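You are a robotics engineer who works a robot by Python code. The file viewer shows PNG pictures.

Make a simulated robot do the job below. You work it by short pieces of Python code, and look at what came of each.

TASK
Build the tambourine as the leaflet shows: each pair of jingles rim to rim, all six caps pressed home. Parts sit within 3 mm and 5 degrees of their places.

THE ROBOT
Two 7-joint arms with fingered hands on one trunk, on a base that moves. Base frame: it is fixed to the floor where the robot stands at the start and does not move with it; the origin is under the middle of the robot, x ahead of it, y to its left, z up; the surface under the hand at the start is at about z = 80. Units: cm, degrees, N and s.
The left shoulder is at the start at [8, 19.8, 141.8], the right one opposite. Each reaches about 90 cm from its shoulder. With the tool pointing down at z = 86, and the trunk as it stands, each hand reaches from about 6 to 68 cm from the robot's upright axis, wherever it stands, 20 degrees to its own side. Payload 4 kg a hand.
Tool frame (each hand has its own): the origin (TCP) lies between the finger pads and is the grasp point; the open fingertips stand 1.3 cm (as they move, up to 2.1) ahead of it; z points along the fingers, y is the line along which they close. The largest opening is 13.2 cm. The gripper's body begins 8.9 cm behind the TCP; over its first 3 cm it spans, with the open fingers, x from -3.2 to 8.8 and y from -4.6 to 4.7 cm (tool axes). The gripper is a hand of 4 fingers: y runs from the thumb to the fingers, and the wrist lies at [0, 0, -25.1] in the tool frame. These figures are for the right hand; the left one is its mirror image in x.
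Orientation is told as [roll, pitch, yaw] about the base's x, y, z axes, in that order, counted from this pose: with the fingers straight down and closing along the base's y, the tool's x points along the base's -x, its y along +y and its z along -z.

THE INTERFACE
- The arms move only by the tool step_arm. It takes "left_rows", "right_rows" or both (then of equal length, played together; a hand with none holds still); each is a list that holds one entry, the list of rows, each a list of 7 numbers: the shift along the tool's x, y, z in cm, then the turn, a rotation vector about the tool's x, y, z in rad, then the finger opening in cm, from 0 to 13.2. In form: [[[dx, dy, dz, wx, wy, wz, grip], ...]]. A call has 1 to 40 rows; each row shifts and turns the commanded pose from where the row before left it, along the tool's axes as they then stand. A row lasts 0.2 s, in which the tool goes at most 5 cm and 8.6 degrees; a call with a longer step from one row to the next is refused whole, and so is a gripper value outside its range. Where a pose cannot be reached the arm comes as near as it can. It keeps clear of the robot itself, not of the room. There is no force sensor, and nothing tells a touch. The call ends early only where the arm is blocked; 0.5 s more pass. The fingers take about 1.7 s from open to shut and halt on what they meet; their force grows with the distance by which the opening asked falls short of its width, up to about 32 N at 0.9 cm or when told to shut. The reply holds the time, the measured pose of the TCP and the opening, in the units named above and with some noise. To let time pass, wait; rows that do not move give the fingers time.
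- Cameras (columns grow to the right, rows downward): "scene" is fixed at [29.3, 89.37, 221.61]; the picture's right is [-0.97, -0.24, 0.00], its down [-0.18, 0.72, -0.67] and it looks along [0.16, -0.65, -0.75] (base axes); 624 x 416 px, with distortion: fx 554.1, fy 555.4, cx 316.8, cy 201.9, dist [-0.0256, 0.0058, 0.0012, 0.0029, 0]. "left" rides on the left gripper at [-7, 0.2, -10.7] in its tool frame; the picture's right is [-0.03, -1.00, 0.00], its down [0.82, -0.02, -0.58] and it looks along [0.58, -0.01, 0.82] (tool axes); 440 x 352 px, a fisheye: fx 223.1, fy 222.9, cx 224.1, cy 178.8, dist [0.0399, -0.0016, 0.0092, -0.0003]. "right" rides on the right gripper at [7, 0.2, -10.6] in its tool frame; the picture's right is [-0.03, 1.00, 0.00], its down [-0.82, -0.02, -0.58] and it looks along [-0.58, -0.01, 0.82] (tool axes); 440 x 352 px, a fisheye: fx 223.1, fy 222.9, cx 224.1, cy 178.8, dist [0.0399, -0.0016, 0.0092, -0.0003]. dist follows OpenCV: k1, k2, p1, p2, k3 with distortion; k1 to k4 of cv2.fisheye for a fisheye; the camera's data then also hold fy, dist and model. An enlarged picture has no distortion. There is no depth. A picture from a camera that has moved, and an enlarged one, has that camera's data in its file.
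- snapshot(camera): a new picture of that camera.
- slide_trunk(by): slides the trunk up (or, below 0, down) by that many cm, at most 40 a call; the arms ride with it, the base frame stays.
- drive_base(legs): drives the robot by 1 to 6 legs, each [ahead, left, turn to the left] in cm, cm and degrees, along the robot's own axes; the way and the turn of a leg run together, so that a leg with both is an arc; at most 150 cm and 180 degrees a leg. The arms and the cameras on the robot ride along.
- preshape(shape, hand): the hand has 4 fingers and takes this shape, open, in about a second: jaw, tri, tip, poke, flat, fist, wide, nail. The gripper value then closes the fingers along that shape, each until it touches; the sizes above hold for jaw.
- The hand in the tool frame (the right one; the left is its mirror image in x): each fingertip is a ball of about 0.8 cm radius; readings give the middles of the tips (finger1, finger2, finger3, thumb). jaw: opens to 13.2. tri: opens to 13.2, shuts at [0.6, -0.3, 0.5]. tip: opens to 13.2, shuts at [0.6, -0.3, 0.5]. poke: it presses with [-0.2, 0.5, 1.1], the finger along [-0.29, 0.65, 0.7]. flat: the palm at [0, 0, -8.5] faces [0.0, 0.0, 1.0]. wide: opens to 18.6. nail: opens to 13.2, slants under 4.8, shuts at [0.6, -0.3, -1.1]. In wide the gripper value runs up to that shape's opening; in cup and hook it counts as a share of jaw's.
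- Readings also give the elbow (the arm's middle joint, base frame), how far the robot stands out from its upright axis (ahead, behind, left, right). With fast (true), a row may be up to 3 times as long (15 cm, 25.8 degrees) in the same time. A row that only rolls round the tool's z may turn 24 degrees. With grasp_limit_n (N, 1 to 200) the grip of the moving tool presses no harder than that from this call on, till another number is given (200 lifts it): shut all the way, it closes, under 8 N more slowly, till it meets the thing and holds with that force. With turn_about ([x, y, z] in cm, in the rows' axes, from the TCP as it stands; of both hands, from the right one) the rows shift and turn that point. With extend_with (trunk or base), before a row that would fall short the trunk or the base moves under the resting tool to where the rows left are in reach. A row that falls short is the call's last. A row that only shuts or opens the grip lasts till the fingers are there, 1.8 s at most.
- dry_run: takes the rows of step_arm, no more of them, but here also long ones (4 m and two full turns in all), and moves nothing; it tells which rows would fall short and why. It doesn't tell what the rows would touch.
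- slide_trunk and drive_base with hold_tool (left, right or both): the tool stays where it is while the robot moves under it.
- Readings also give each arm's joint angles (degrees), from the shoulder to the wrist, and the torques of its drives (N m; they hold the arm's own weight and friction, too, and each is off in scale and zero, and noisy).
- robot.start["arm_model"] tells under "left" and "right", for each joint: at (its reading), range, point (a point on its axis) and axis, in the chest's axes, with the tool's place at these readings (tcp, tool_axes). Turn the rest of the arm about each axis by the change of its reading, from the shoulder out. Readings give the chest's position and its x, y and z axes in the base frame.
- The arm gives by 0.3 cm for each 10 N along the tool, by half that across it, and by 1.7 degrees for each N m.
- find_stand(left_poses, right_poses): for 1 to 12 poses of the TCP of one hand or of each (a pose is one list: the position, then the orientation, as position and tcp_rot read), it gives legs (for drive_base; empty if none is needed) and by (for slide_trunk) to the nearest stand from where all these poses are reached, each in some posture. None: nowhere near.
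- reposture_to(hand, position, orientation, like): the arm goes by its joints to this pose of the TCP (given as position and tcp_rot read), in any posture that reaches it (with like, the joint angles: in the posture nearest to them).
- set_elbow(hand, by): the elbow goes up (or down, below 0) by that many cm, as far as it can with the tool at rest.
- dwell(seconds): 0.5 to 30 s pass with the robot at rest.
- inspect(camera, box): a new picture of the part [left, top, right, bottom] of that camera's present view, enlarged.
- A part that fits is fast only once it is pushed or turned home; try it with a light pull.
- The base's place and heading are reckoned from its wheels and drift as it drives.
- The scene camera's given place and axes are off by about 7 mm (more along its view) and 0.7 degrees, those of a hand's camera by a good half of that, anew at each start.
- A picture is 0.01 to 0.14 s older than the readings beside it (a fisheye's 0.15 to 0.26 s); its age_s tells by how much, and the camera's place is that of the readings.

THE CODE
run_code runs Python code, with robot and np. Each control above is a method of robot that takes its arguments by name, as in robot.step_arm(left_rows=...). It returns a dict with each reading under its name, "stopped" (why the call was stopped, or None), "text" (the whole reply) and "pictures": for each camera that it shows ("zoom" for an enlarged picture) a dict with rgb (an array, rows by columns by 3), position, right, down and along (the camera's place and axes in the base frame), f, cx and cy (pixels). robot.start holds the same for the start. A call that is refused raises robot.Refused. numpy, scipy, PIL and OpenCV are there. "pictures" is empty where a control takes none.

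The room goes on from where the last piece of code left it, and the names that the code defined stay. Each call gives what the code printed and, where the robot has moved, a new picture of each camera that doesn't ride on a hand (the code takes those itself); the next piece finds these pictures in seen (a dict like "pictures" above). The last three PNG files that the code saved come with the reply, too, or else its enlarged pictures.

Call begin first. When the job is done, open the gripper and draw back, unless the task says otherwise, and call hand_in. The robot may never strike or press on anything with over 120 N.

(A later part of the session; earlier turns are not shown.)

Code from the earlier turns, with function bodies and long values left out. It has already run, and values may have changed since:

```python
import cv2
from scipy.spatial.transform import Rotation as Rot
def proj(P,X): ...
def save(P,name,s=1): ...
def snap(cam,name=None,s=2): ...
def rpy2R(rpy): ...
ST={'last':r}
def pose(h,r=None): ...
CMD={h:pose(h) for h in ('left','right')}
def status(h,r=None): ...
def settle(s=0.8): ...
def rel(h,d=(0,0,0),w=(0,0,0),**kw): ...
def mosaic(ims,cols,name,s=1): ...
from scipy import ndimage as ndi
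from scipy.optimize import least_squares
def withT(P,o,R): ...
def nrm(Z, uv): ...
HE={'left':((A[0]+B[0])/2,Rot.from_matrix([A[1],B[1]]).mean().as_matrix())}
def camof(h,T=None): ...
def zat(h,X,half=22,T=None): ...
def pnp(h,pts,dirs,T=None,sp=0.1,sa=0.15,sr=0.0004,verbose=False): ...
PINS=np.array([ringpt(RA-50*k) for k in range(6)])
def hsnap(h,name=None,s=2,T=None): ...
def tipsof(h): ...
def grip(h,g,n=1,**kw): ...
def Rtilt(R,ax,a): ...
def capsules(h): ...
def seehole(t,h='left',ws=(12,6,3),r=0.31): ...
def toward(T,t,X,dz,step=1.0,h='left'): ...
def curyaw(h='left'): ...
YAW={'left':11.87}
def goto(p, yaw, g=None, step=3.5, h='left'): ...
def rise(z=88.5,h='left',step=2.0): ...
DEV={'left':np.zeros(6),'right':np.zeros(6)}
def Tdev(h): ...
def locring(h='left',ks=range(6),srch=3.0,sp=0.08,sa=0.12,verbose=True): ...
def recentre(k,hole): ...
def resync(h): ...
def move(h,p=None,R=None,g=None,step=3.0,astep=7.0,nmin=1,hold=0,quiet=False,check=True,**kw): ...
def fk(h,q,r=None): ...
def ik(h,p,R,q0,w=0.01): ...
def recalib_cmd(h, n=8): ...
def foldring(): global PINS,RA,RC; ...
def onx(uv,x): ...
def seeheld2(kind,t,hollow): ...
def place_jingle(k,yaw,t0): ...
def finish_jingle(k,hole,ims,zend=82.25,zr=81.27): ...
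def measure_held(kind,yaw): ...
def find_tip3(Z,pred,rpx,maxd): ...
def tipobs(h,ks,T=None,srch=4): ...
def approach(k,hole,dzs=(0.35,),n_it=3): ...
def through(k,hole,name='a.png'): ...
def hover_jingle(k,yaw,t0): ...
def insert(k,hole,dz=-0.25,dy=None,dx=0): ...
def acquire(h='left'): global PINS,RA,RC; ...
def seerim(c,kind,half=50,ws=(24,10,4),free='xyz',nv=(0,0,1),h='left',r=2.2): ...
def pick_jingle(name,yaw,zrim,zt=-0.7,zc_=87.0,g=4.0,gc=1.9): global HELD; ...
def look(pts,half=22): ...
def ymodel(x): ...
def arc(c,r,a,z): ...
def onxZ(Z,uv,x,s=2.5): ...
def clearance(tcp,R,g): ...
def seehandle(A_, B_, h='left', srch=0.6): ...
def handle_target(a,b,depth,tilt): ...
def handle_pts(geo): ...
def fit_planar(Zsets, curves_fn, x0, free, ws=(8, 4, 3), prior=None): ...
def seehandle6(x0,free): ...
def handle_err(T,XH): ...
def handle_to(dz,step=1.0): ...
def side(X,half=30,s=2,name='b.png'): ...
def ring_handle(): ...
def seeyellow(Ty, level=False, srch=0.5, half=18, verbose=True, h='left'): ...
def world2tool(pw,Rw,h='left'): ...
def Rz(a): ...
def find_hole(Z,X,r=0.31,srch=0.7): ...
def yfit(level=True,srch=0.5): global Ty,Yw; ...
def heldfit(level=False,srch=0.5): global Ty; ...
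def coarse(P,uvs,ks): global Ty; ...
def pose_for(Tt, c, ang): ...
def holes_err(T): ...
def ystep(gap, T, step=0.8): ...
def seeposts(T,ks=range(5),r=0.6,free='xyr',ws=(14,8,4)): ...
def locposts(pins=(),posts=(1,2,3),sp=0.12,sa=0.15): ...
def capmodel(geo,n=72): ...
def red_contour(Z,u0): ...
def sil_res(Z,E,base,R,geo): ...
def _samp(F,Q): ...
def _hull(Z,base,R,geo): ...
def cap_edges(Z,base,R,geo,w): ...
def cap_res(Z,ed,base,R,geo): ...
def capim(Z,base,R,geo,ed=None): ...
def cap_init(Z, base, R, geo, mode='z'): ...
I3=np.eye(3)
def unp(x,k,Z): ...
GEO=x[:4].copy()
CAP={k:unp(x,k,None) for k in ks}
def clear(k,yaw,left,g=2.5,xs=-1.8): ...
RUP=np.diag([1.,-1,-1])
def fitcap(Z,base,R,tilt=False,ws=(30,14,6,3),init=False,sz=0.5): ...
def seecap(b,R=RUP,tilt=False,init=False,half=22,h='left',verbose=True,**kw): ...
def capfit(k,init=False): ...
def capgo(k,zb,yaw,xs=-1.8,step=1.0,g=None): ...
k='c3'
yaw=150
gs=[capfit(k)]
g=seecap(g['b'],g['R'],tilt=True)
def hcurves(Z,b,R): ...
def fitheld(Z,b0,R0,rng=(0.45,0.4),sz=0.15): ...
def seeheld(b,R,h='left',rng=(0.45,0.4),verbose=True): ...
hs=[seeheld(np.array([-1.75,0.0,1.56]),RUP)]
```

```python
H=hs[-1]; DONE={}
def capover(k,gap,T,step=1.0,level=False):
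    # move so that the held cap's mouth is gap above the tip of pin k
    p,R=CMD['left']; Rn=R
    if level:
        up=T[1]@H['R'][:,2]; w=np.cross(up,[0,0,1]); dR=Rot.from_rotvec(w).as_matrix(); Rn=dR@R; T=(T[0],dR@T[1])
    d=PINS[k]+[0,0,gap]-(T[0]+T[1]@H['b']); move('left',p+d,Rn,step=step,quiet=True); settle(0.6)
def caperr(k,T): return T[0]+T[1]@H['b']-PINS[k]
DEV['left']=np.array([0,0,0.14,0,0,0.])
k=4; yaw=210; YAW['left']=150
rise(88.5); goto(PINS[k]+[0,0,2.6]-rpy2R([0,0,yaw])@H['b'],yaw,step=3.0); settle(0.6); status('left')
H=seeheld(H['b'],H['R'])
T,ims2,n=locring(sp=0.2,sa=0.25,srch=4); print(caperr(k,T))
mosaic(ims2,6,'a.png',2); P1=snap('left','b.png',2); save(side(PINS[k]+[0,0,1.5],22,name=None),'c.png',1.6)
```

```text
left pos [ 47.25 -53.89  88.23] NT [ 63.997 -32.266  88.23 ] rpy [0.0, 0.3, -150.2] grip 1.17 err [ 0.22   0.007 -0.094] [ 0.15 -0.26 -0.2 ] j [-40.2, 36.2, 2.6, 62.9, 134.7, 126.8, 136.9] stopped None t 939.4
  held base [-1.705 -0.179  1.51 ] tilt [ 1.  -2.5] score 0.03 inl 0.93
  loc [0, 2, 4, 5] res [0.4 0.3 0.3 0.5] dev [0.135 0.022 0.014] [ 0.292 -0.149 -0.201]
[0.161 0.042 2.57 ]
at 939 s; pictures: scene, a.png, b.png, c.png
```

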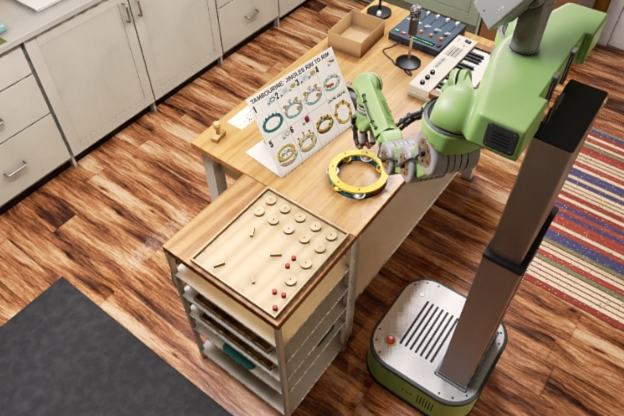

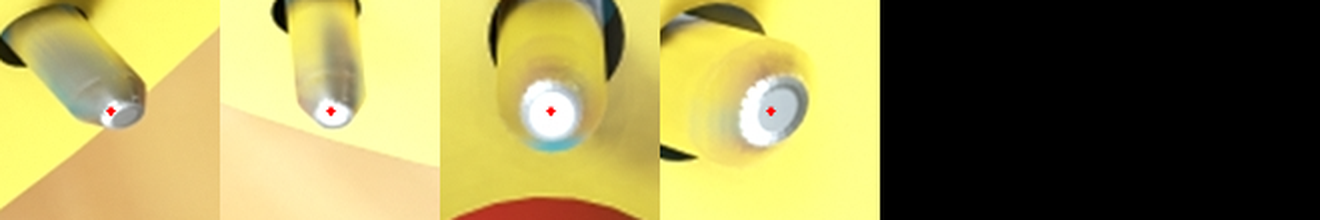

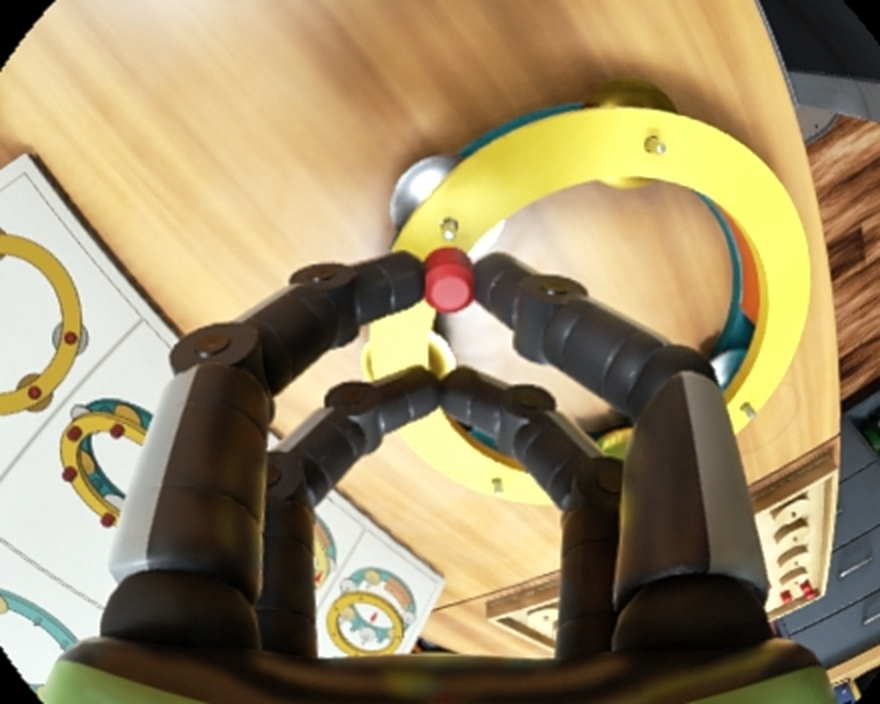

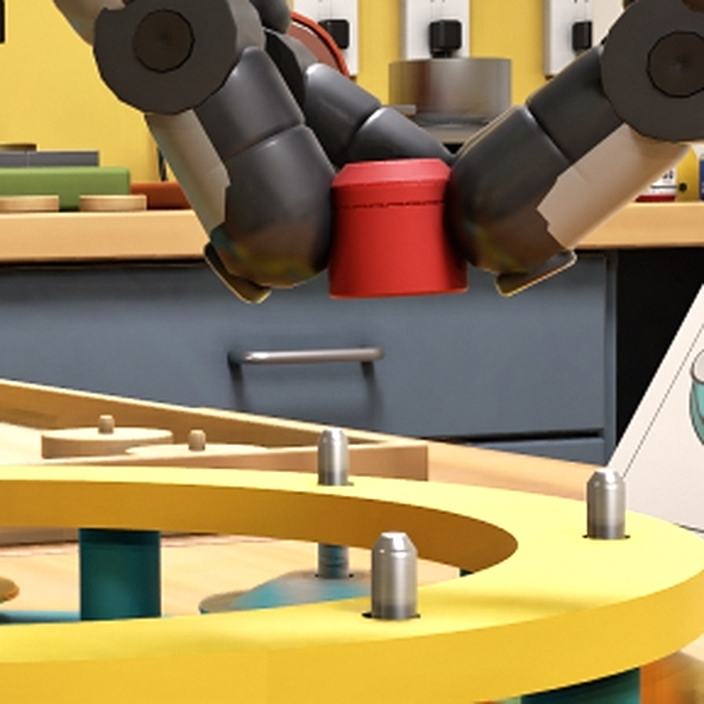

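```python
capover(k,2.0,T,level=True); H=seeheld(H['b'],H['R'],rng=(0.1,0.1)); T,ims2,n=locring(sp=0.1,sa=0.12,srch=3); print(caperr(k,T))
capover(k,0.3,T,step=0.7); H=seeheld(H['b'],H['R'],rng=(0.1,0.1)); T,ims3,n=locring(ks=[0,1,2,3,5],sp=0.08,sa=0.1,srch=2.5); print(caperr(k,T))
mosaic(ims2+ims3,8,'a.png',2); mosaic([H['im'],side(PINS[k]+[0,0,0.5],16,name=None)],2,'c.png',1.6)
```

```text
held base [-1.705 -0.179  1.51 ] tilt [ 1.  -2.5] score 0.03 inl 0.96
  loc [0, 2, 5] res [0.9 0.3 0.2] dev [ 0.067 -0.022 -0.028] [ 0.165 -0.145 -0.231]
[-0.068 -0.047  1.959]
  held base [-1.715 -0.155  1.478] tilt [ 0.7 -2.6] score 0.03 inl 0.91
  loc [0, 2, 3, 5] res [1.1 0.2 0.5 0.3] dev [-0.055  0.067  0.011] [ 0.123 -0.093 -0.186]
[-0.119  0.06   0.372]
at 942 s; pictures: scene, a.png, c.png
```

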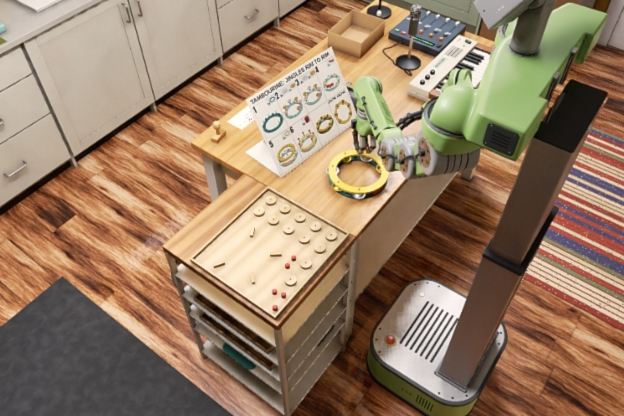

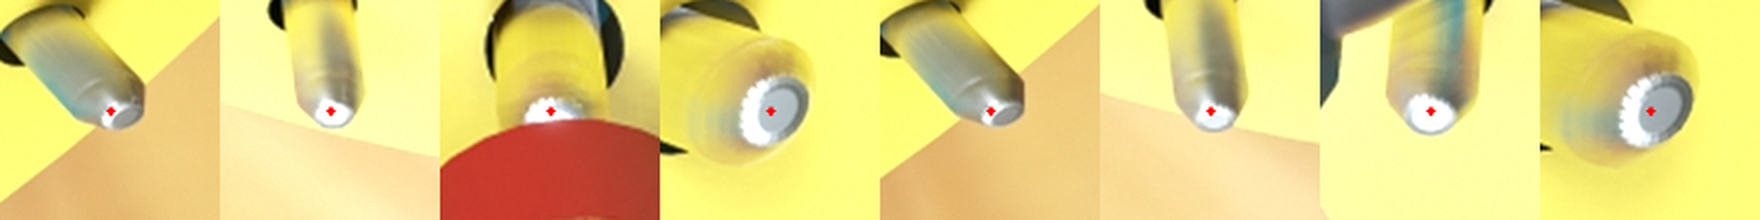

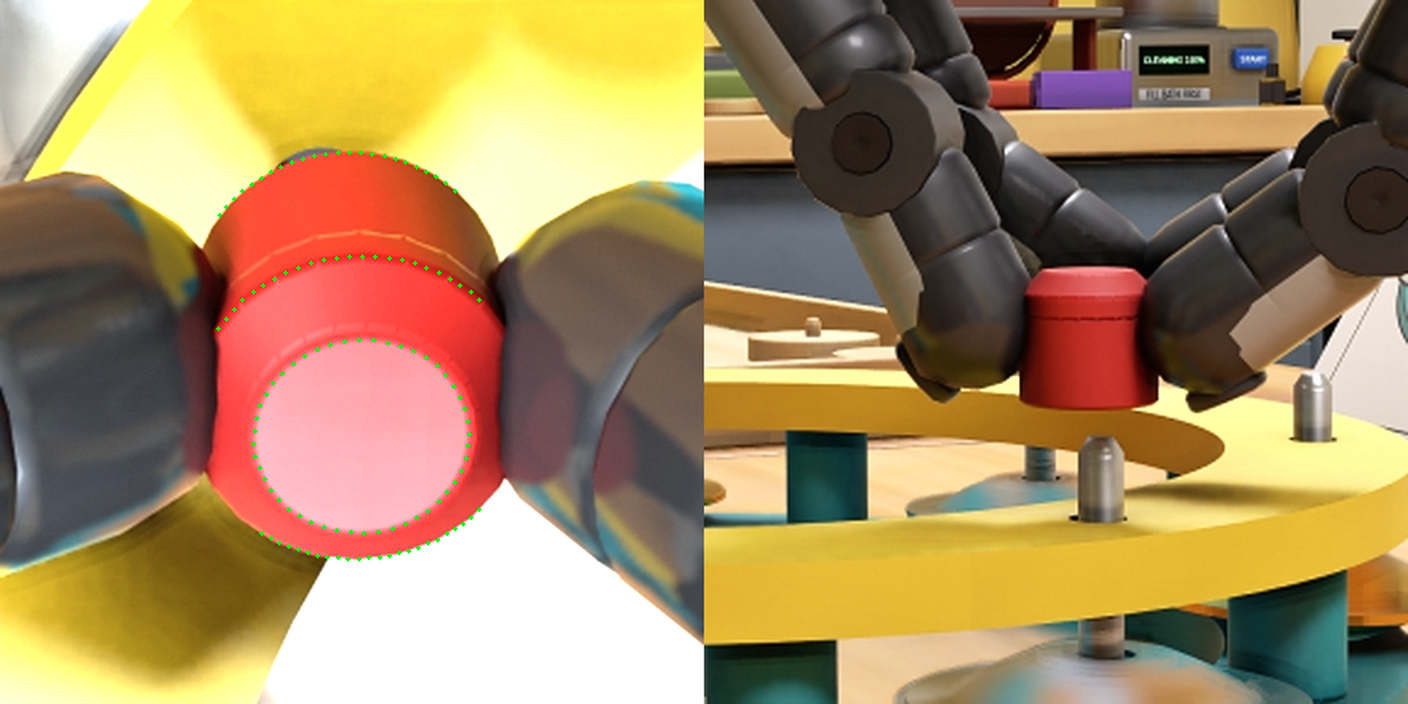

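```python
capover(k,0.1,T,step=0.3); H=seeheld(H['b'],H['R'],rng=(0.1,0.1)); T,ims3,n=locring(ks=[0,1,2,3,5],sp=0.08,sa=0.1,srch=2.5); e=caperr(k,T); print(e)
a=[side(PINS[k]+[0,0,0.5],16,name=None)]
if np.hypot(*e[:2])<0.08:
    capover(k,-0.3,T,step=0.15); H=seeheld(H['b'],H['R'],rng=(0.15,0.15)); T,ims3,n=locring(ks=[0,1,2,3,5],sp=0.08,sa=0.1,srch=2.5); print(caperr(k,T))
    a+=[side(PINS[k]+[0,0,0.5],16,name=None)]
mosaic([H['im']]+a,3,'c.png',1.4); status('left')
```

```text
held base [-1.716 -0.156  1.477] tilt [ 0.7 -2.5] score 0.03 inl 0.93
  loc [0, 2, 3, 5] res [0.4 0.2 0.7 0.3] dev [-0.009  0.053  0.083] [ 0.071 -0.061 -0.144]
[ 0.044 -0.016  0.175]
  held base [-1.706 -0.158  1.484] tilt [ 0.4 -2.5] score 0.03 inl 0.93
  loc [0, 2, 3, 5] res [0.4 0.3 0.6 0.3] dev [0.006 0.025 0.114] [ 0.085 -0.056 -0.152]
[ 0.022 -0.02  -0.275]
left pos [ 47.04 -54.02  85.43] NT [ 63.851 -32.465  85.43 ] rpy [-2.2, 0.8, -150.2] grip 1.17 err [ 0.015 -0.023  0.07 ] [-0.023 -0.101 -0.187] j [-40.6, 40.0, -1.3, 56.2, 138.5, 119.7, 141.5] stopped None t 945.3
at 945 s; pictures: scene, c.png
```

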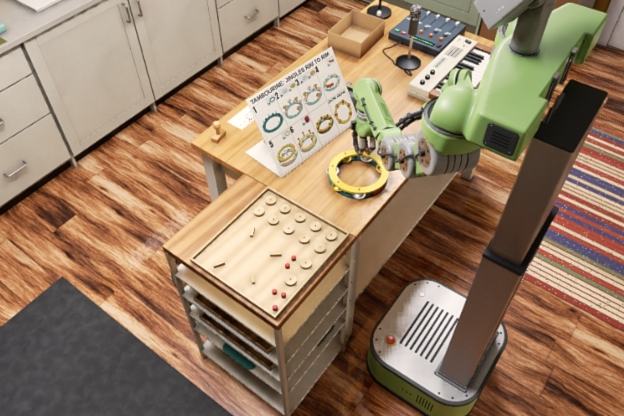

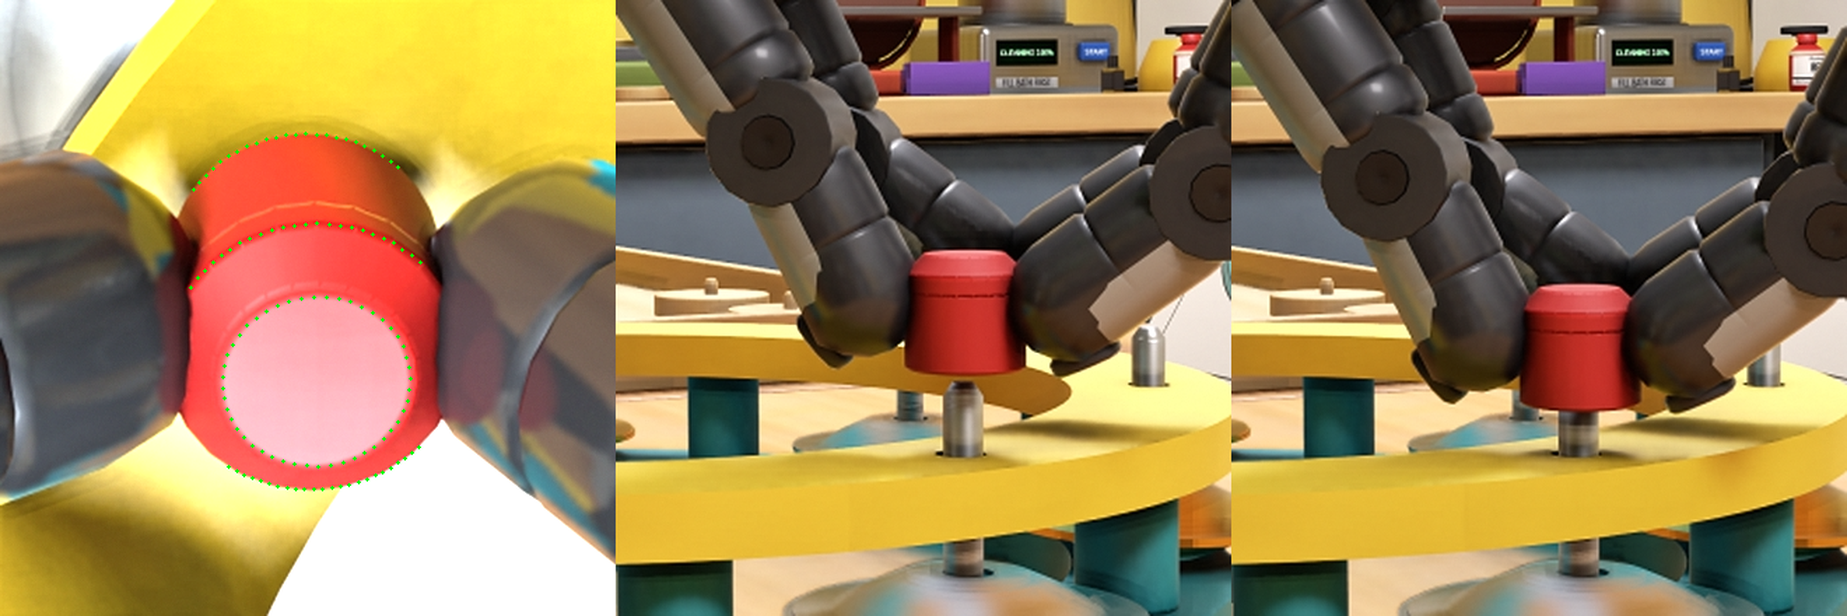

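```python
rel('left',[0,0,-0.35],step=0.12,quiet=True); settle(0.6); H=seeheld(H['b'],H['R'],rng=(0.15,0.15)); T,ims3,n=locring(ks=[0,1,2,3,5],sp=0.08,sa=0.1,srch=2.5); print(caperr(k,T))
a=[side(PINS[k]+[0,0,0.0],16,name=None)]
mosaic([H['im']]+a,3,'c.png',1.4); status('left')
```

```text
held base [-1.686 -0.131  1.481] tilt [-0.4 -3. ] score 0.03 inl 0.93
  loc [0, 2, 3, 5] res [0.3 0.6 0.4 0.2] dev [-0.039  0.107  0.1  ] [ 0.091 -0.068 -0.154]
[ 0.008  0.049 -0.639]
left pos [ 46.92 -54.    85.11] NT [ 63.732 -32.491  85.11 ] rpy [-2.2, 0.8, -150.2] grip 1.16 err [-0.105 -0.003  0.1  ] [-0.023 -0.101 -0.187] j [-40.6, 39.9, -1.5, 56.0, 138.9, 119.0, 141.9] stopped None t 946.8
at 947 s; pictures: scene, c.png
```

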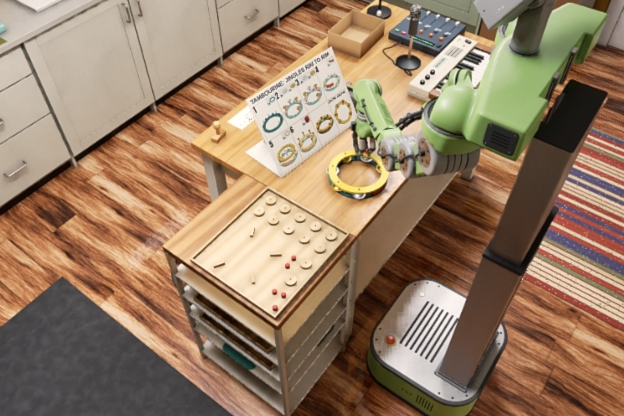

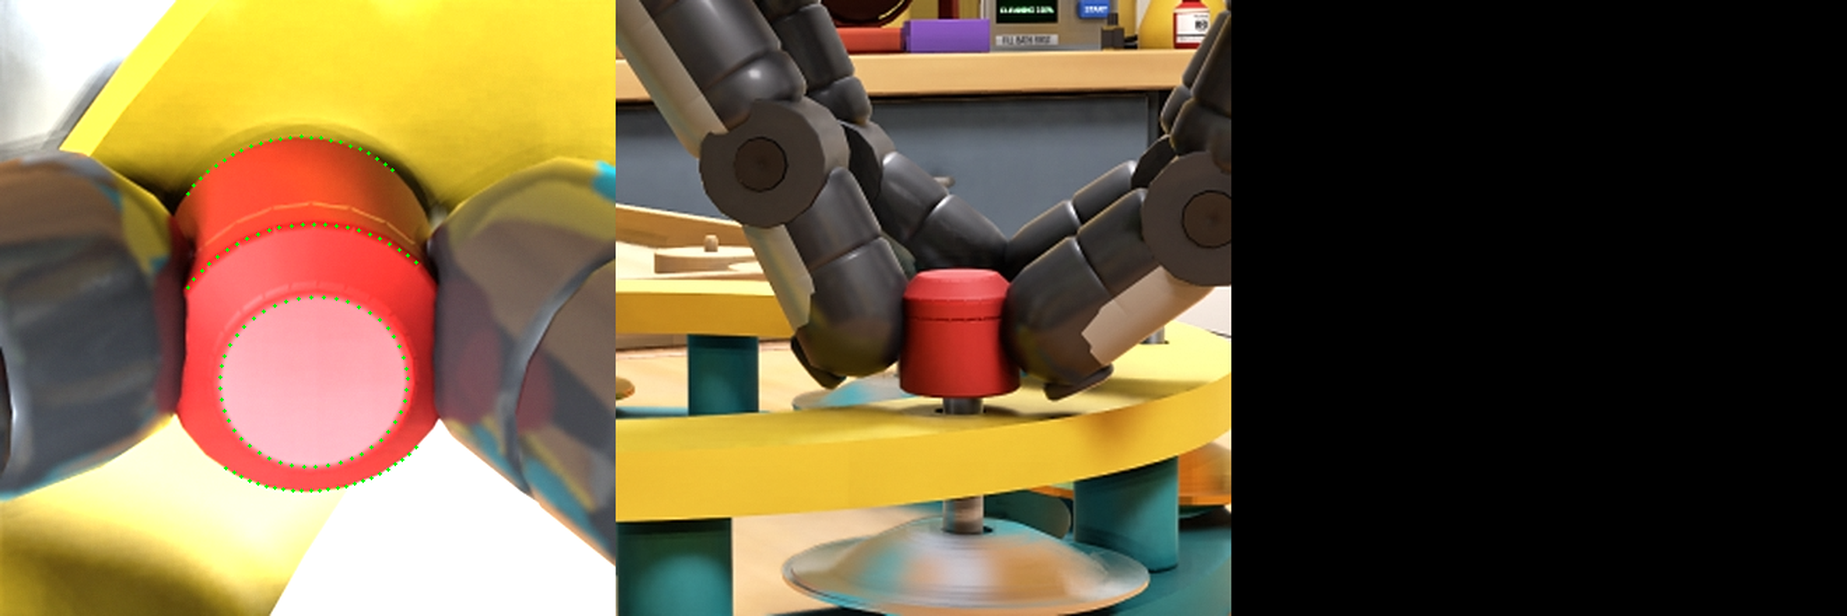

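```python
grip('left',2.6); settle(0.5); a=[side(PINS[k],16,name=None)]
rel('left',[0,0,2.2],step=0.8,quiet=True); settle(0.5); a+=[side(PINS[k],16,name=None)]
T,ims3,n=locring(ks=[0,1,2,3,5],sp=0.1,sa=0.1,srch=2.5)
Z=zat('left',PINS[k],22,T); g=fitcap(Z,PINS[k]-[0,0,0.7],I3,ws=(16,8,4,3)); print(g['b']-PINS[k],g['n'],g['inl'])
mosaic(a+[g['im']],3,'c.png',1.4)
```

```text
loc [0, 2, 3, 5] res [0.5 0.1 0.7 0.5] dev [ 0.027  0.147 -0.048] [ 0.114 -0.035 -0.167]
[ 0.014  0.065 -0.958] (98, 60) 0.9873417721518988
at 950 s; pictures: scene, c.png
```

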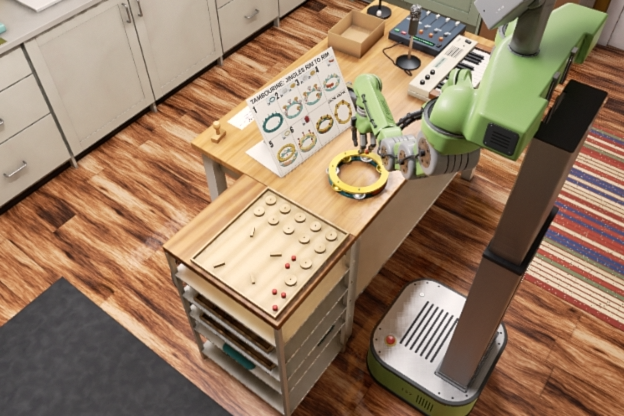

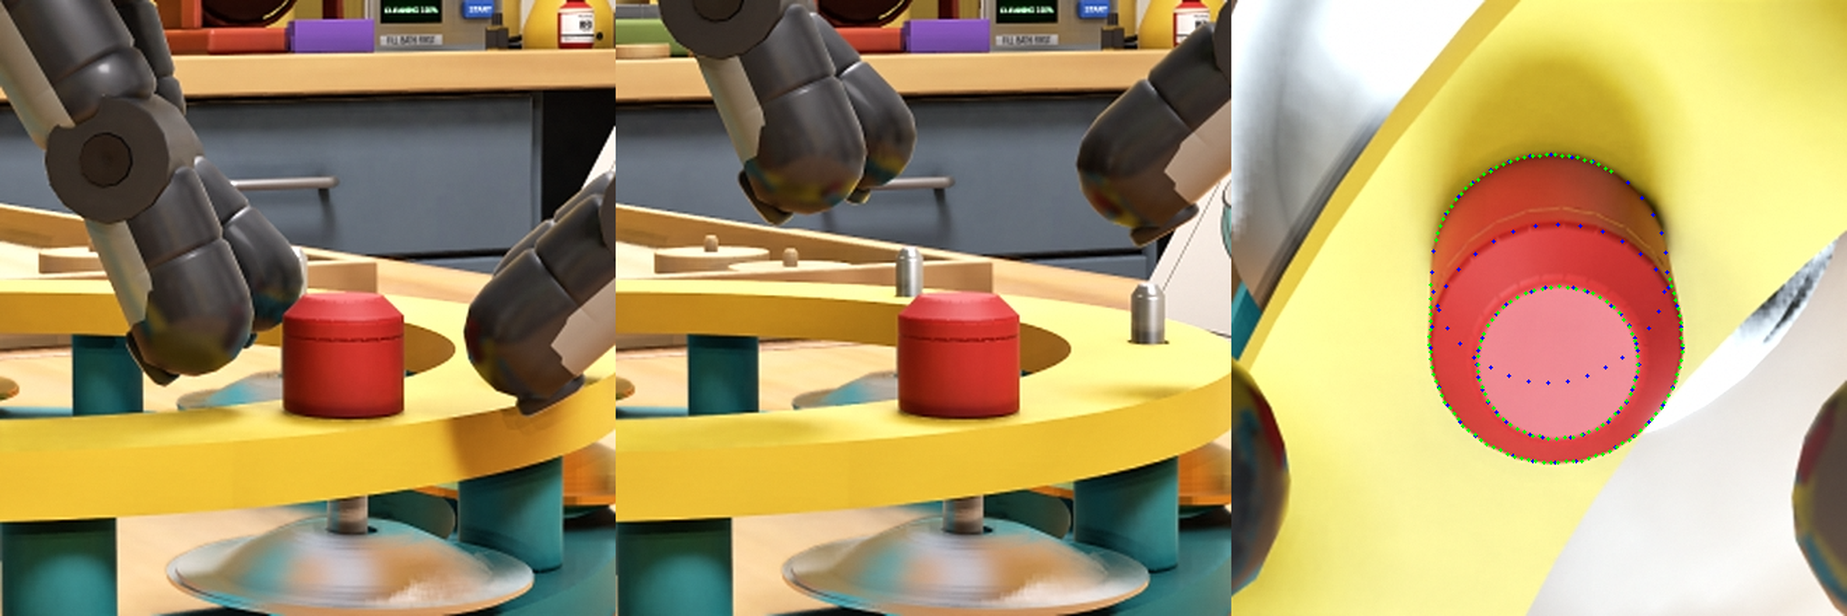

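```python
CB=g['b'].copy()
grip('left',0.0,grasp_limit_n=200); settle(0.5); print(tipsof('left').round(2).tolist())
R=rpy2R([0,0,210]); top=np.r_[CB[:2],83.35+1.42]
pc=top-R@np.array([-1.8,0,1.23])-DEV['left'][:3]
move('left',pc+[0,0,0.4],R,step=0.5,astep=2,quiet=True); settle(0.6); z0=pose('left')[0]-CMD['left'][0]; print('free',z0)
a=[side(PINS[k],16,name=None)]
for d in (0.3,0.7):
    move('left',pc-[0,0,d],R,step=0.2,quiet=True,check=False); settle(0.6); print(d,pose('left')[0]-CMD['left'][0]-z0,tipsof('left').round(2).tolist())
    a+=[side(PINS[k],16,name=None)]
mosaic(a,3,'c.png',1.4)
```

```text
[[-1.7, 0.59, 0.53], [1.78, 0.48, 0.34], [1.78, -0.36, 0.27], [-1.82, -0.37, 0.42]]
free [ 0.185  0.143 -0.028]
0.3 [-0.24 -0.18  0.43] [[-1.84, 0.43, 0.44], [1.81, 0.32, 0.11], [1.86, -0.28, 0.22], [-1.86, -0.2, 0.39]]
0.7 [-0.23 -0.2   0.81] [[-1.84, 0.43, 0.44], [1.81, 0.32, 0.11], [1.86, -0.28, 0.22], [-1.86, -0.2, 0.39]]
at 957 s; pictures: scene, c.png
```

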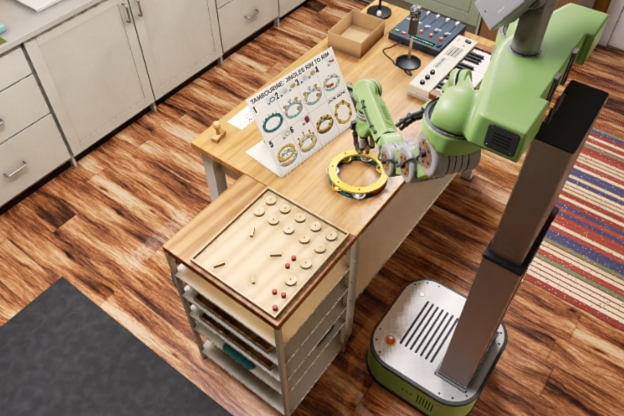

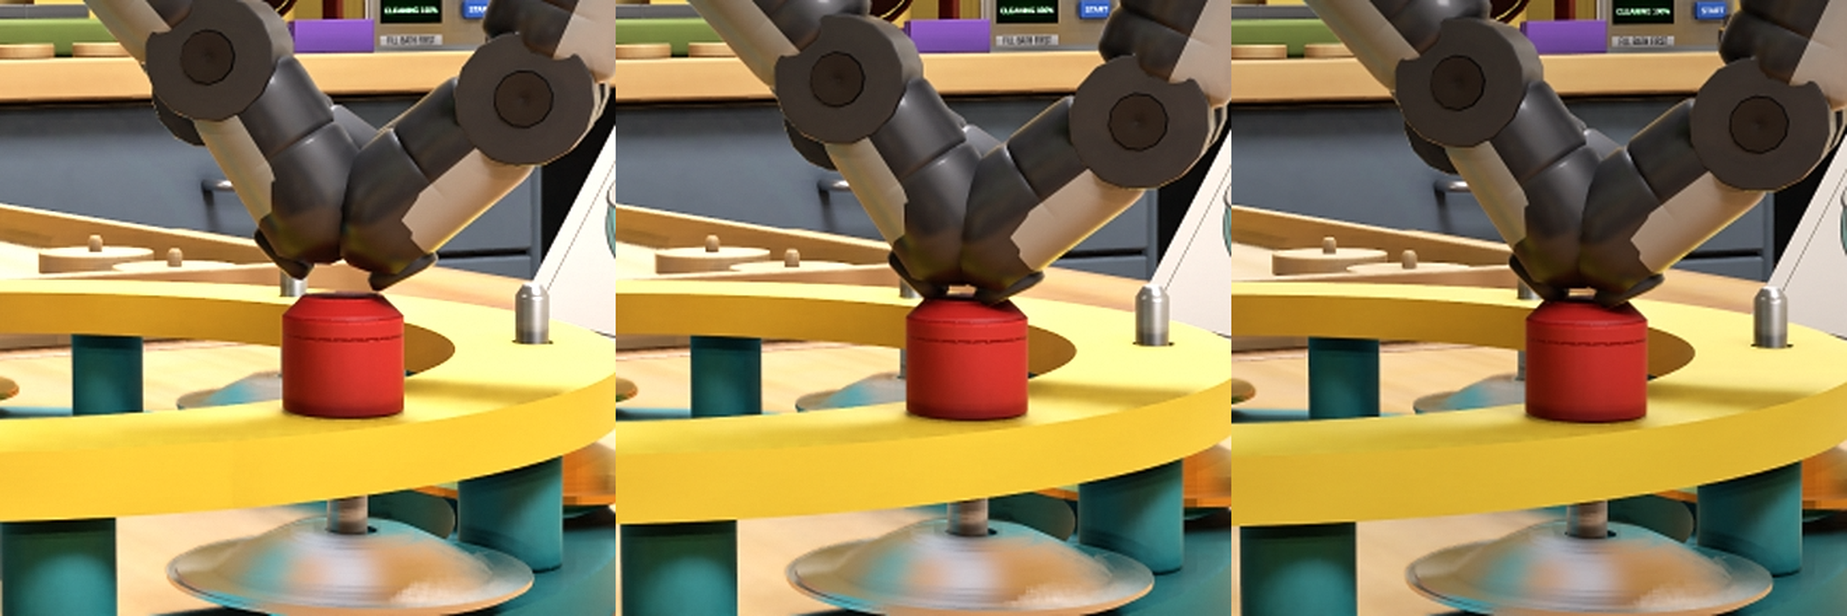

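```python
move('left',pc+[0,0,1.5],R,step=0.6,quiet=True); grip('left',2.6,grasp_limit_n=4); settle(0.5)
T,ims3,n=locring(ks=[0,1,2,3,5],sp=0.12,sa=0.1,srch=3); foldring(); T=Tdev('left')
Z=zat('left',PINS[k],22,T); g=fitcap(Z,PINS[k]-[0,0,0.9],I3,ws=(16,8,4,3)); print(g['b']-PINS[k],g['n'],g['inl'])
a=[side(PINS[k],16,name=None)]
pg=np.r_[g['b'][:2],83.35]-R@np.array([-1.8,-0.05,1.6])-DEV['left'][:3]
move('left',pg,R,step=0.6,quiet=True); settle(0.5)
grip('left',1.9); grip('left',1.0); settle(0.5); a+=[side(PINS[k],16,name=None)]
rel('left',[0,0,0.4],step=0.1,quiet=True); settle(0.6); a+=[side(PINS[k],16,name=None)]
print(pose('left')[0]-CMD['left'][0],tipsof('left').round(2).tolist())
mosaic(a,3,'c.png',1.4)
```

```text
loc [0, 2, 3, 5] res [0.6 0.  0.5 0.3] dev [-0.024  0.092  0.064] [ 0.17   0.017 -0.188]
  ring now [ 46.76  -45.589] 101.91602788790262
[ 0.038  0.019 -0.931] (100, 60) 0.9875
[-0.048 -0.068 -0.086] [[-1.83, 1.42, 0.45], [1.79, 0.88, 0.29], [1.81, -0.89, 0.38], [-1.83, -1.31, 0.49]]
at 966 s; pictures: scene, c.png
```

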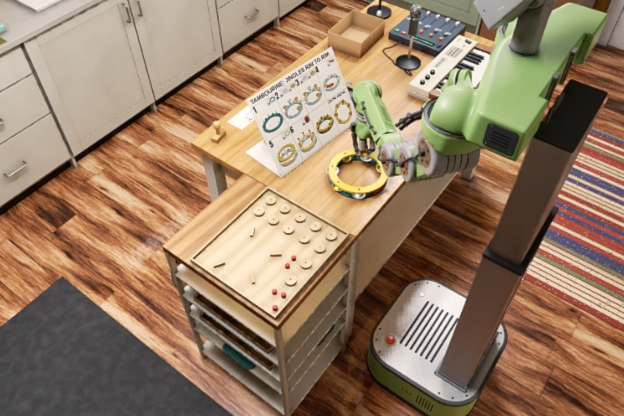

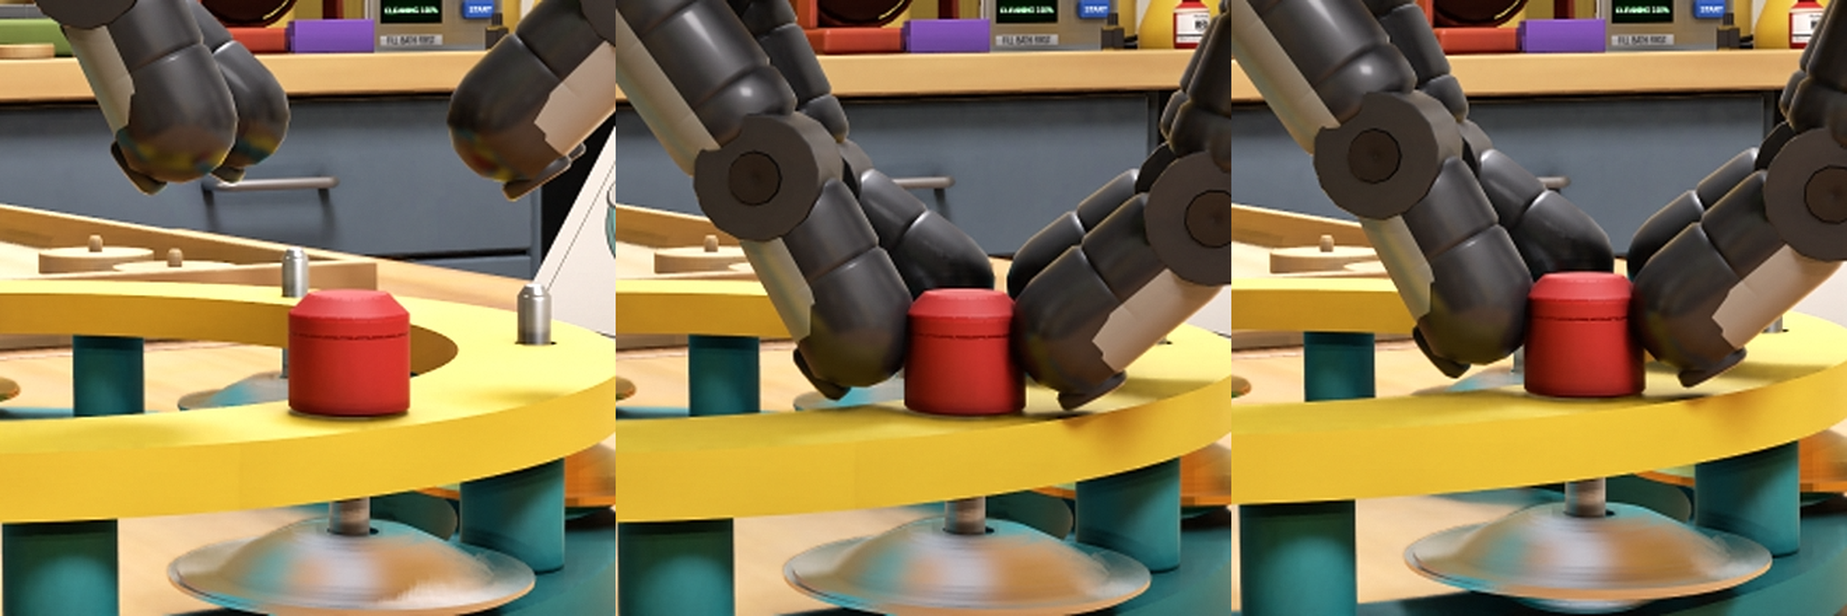

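```python
rel('left',[0,0,-0.4],step=0.1,quiet=True); settle(0.5); grip('left',2.6); settle(0.5)
rel('left',[0,0,2.5],step=0.8,quiet=True); settle(0.5)
DONE={4:True}; ZCAP=83.35
def locall(skip=(),sp=0.08,sa=0.1,srch=3.0,verbose=True):
    h='left'; T0=Tdev(h); P=hsnap(h,T=T0); a=P['rgb'].astype(float); br=ndi.uniform_filter(a.max(2),5); red=ndi.uniform_filter(a[...,0]-a[...,1],5); vp=[]; vc=[]
    for k in range(6):
        if k in skip: continue
        X=PINS[k]+([0,0,0.3] if k in DONE else 0); u=proj(P,X)
        if not(8<u[0]<431 and 8<u[1]<343): continue
        if k in DONE:
            if red[int(u[1]),int(u[0])]>45: vc.append(k)
        elif br[int(u[1]),int(u[0])]>110: vp.append(k)
    pts,dirs,ims,kk=tipobs(h,vp,T=T0,srch=srch) if vp else ([],[],[],[])
    for k in vc:
        b=np.r_[PINS[k][:2],ZCAP]; Z=zat(h,b+[0,0,0.7],22,T0)
        if Z is None: continue
        try: g=fitcap(Z,b,I3,ws=(8*srch,10,5,3),sz=0.001)
        except Exception as e: continue
        ims.append(cv2.resize(g['im'][70:370,70:370],(110,110),interpolation=cv2.INTER_AREA))
        if g['inl']>0.6 and sum(g['n'])>70: pts.append(b+[0,0,1.0]); dirs.append(nrm(Z,proj(Z,g['b']+[0,0,1.0]))); kk.append('C%d'%k)
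    e=[]; T=T0
    while len(pts)>=1:
        T,x=pnp(h,pts,dirs,T=T0,sp=sp,sa=sa,sr=0.0008)
        o,Rc=camof(h,T); c=(np.array(pts)-o)@Rc; c/=np.linalg.norm(c,axis=1,keepdims=True); e=np.linalg.norm(c-dirs,axis=1)*1000
        if e.max()<2.5: break
        i=int(e.argmax()); pts.pop(i); dirs.pop(i); kk.pop(i); T=T0
    DEV[h]=np.r_[T[0]-CMD[h][0],Rot.from_matrix(T[1]@CMD[h][1].T).as_rotvec()]
    if verbose: print('  loc',kk,'res',np.round(e,1),'dev',DEV[h][:3],np.degrees(DEV[h][3:]))
    return T,ims,len(kk)
T,ims,n=locall(sp=0.15,sa=0.2); foldring(); mosaic(ims,6,'a.png',2)
def cappick(k,yaw,xs=-1.8,g0=2.6):
    global H
    rise(88.0); goto(CAP[k]-rpy2R([0,0,yaw])@np.array([xs,0,6.5]),yaw,g=g0); settle(0.6)
    gs=[capfit(k,True)]
    capgo(k,3.4,yaw,xs); gs.append(capfit(k))
    capgo(k,2.2,yaw,xs,step=0.6); gs.append(capfit(k))
    assert abs(gs[-1]['b'][0]-xs)<0.25 and abs(gs[-1]['b'][1])<0.25 and gs[-1]['inl']>0.8
    capgo(k,1.56,yaw,xs,step=0.35); gs.append(capfit(k))
    for i in range(2):
        if abs(gs[-1]['b'][0]-xs)<0.12 and gs[-1]['b'][2]<1.66: break
        capgo(k,1.56,yaw,xs,step=0.35); gs[-1]=capfit(k)
    assert abs(gs[-1]['b'][0]-xs)<0.2 and gs[-1]['b'][2]<1.7
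    grip('left',1.9,grasp_limit_n=6); grip('left',1.0); settle(0.5)
    rel('left',[0,0,1.0],step=0.35,quiet=True); rise(87.5); settle(0.5)
    H=seeheld(gs[-1]['b']*[1,0,1]-[0,0,0.04],RUP); print(ST['last']['left_grip_width'],tipsof('left').round(2).tolist())
    mosaic([gs[-1]['im'],H['im']],2,'b.png',1.3)
YAW['left']=210; cappick('c2',180)
```

```text
loc [0, 2, 3, 5, 'C4'] res [0.4 0.2 0.4 1.  1. ] dev [-0.103 -0.015  0.131] [ 0.211 -0.016 -0.247]
  ring now [ 46.827 -45.575] 102.1625376299836
  cap base [-1.962 -0.05   6.408] mid [-1.95 -0.04  5.41] tilt [0.7 0.5] n (120, 60) inl 0.96
  cap base [-1.794 -0.025  3.347] mid [-1.78 -0.02  2.35] tilt [0.7 0.5] n (119, 60) inl 0.99
  cap base [-1.701  0.027  2.285] mid [-1.69  0.04  1.29] tilt [0.7 0.6] n (104, 60) inl 0.99
  cap base [-1.799  0.03   1.545] mid [-1.8   0.03  0.54] tilt [0.2 0.1] n (100, 38) inl 0.99
  held base [-1.79  -0.047  1.413] tilt [-0.2 -0.1] score 0.0298 inl 0.86
1.26 [[-1.76, 1.29, 0.45], [1.76, 0.67, 0.22], [1.74, -0.68, 0.23], [-1.8, -1.25, 0.39]]
at 987 s; pictures: scene, a.png, b.png
```

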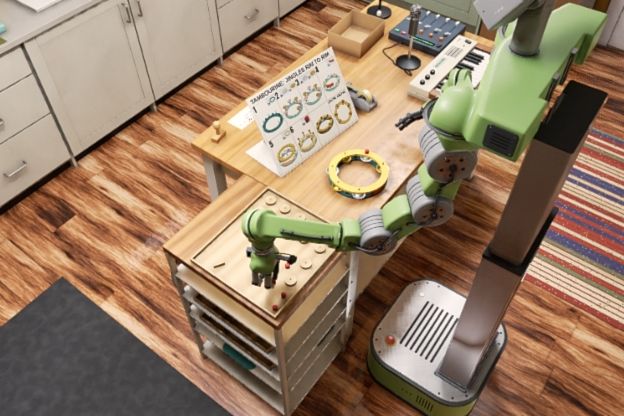

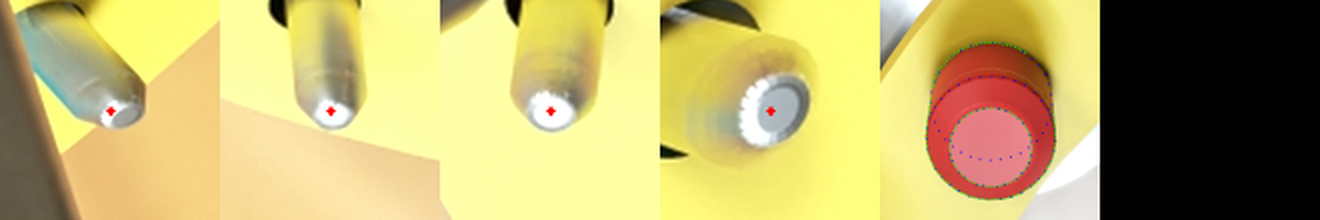

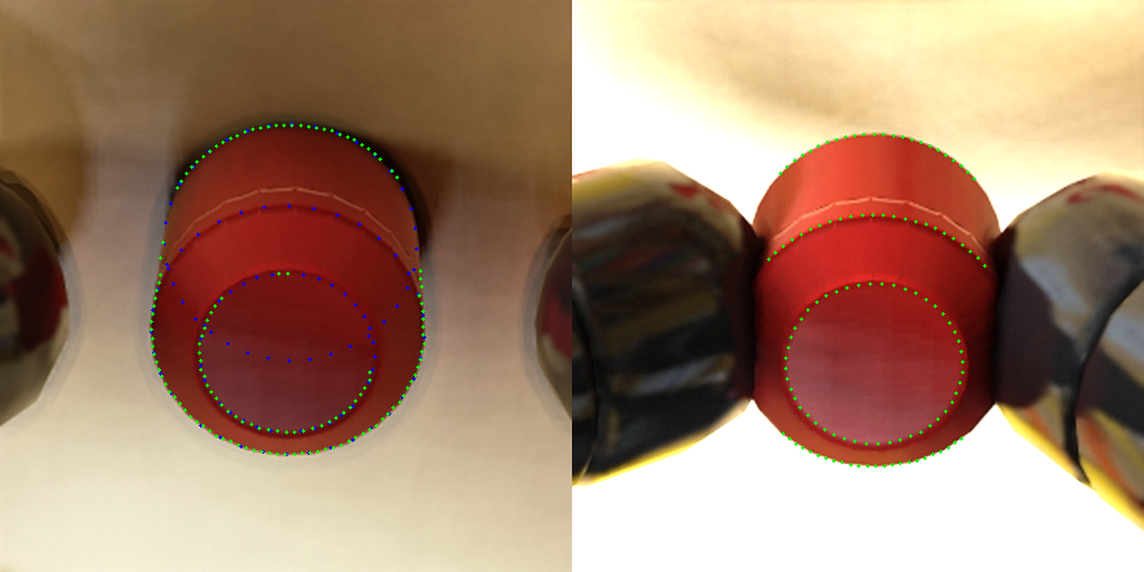

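```python
def capapproach(k,yaw):
    global H,T
    DEV['left']=np.array([0,0,0.08,0,0,0.])
    rise(88.5); goto(PINS[k]+[0,0,2.8]-rpy2R([0,0,yaw])@H['b'],yaw,step=3.0); settle(0.6)
    H=seeheld(H['b'],H['R'],rng=(0.2,0.2))
    T,ims,n=locall(sp=0.2,sa=0.25,srch=4); print(caperr(k,T)); assert n>=3
    snap('left','b.png',2)
    capover(k,1.0,T,level=True); H=seeheld(H['b'],H['R'],rng=(0.1,0.1)); T,ims2,n=locall(skip=[k],sp=0.1,sa=0.12); print(caperr(k,T)); assert n>=2
    for gap in (0.35,0.2,0.15,0.25,0.15):
        capover(k,gap,T,step=0.4); H=seeheld(H['b'],H['R'],rng=(0.1,0.1),verbose=False); T,ims2,n=locall(skip=[k],srch=2.5); e=caperr(k,T); print(e); assert n>=2
        if gap<0.3 and np.hypot(*e[:2])<0.07: break
    mosaic(ims+ims2,10,'a.png',1.6); mosaic([H['im'],side(PINS[k]+[0,0,0.5],14,name=None)],2,'c.png',1.4); status('left')
k=3; capapproach(k,205)
```

```text
held base [-1.752 -0.033  1.416] tilt [ 0.7 -0.1] score 0.03 inl 1.0
  loc [0, 1, 3] res [0.6 0.8 0.3] dev [-0.226 -0.158  0.129] [ 0.089 -0.027 -0.107]
[-0.186 -0.15   2.923]
  held base [-1.754  0.005  1.421] tilt [0.5 0.8] score 0.0299 inl 0.92
  loc [1, 2] res [0.9 1.8] dev [-0.082 -0.08   0.208] [ 0.055 -0.066 -0.084]
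[0.159 0.041 1.075]
  loc [1, 2] res [1.1 0.5] dev [-0.085 -0.071  0.155] [ 0.002 -0.086 -0.051]
[ 0.005 -0.018  0.231]
  loc [1, 2] res [0.5 0.4] dev [-0.068 -0.085  0.18 ] [-0.016 -0.099 -0.02 ]
[ 0.024 -0.026  0.186]
left pos [ 54.6  -51.63  86.02] NT [ 69.965 -27.417  86.02 ] rpy [0.0, 0.5, -155.3] grip 1.01 err [-0.052 -0.067  0.216] [-0.12   0.134 -0.3  ] j [-32.5, 42.2, -1.5, 53.5, 141.4, 115.0, 130.9] stopped None t 997.5
at 998 s; pictures: scene, b.png, a.png, c.png
```

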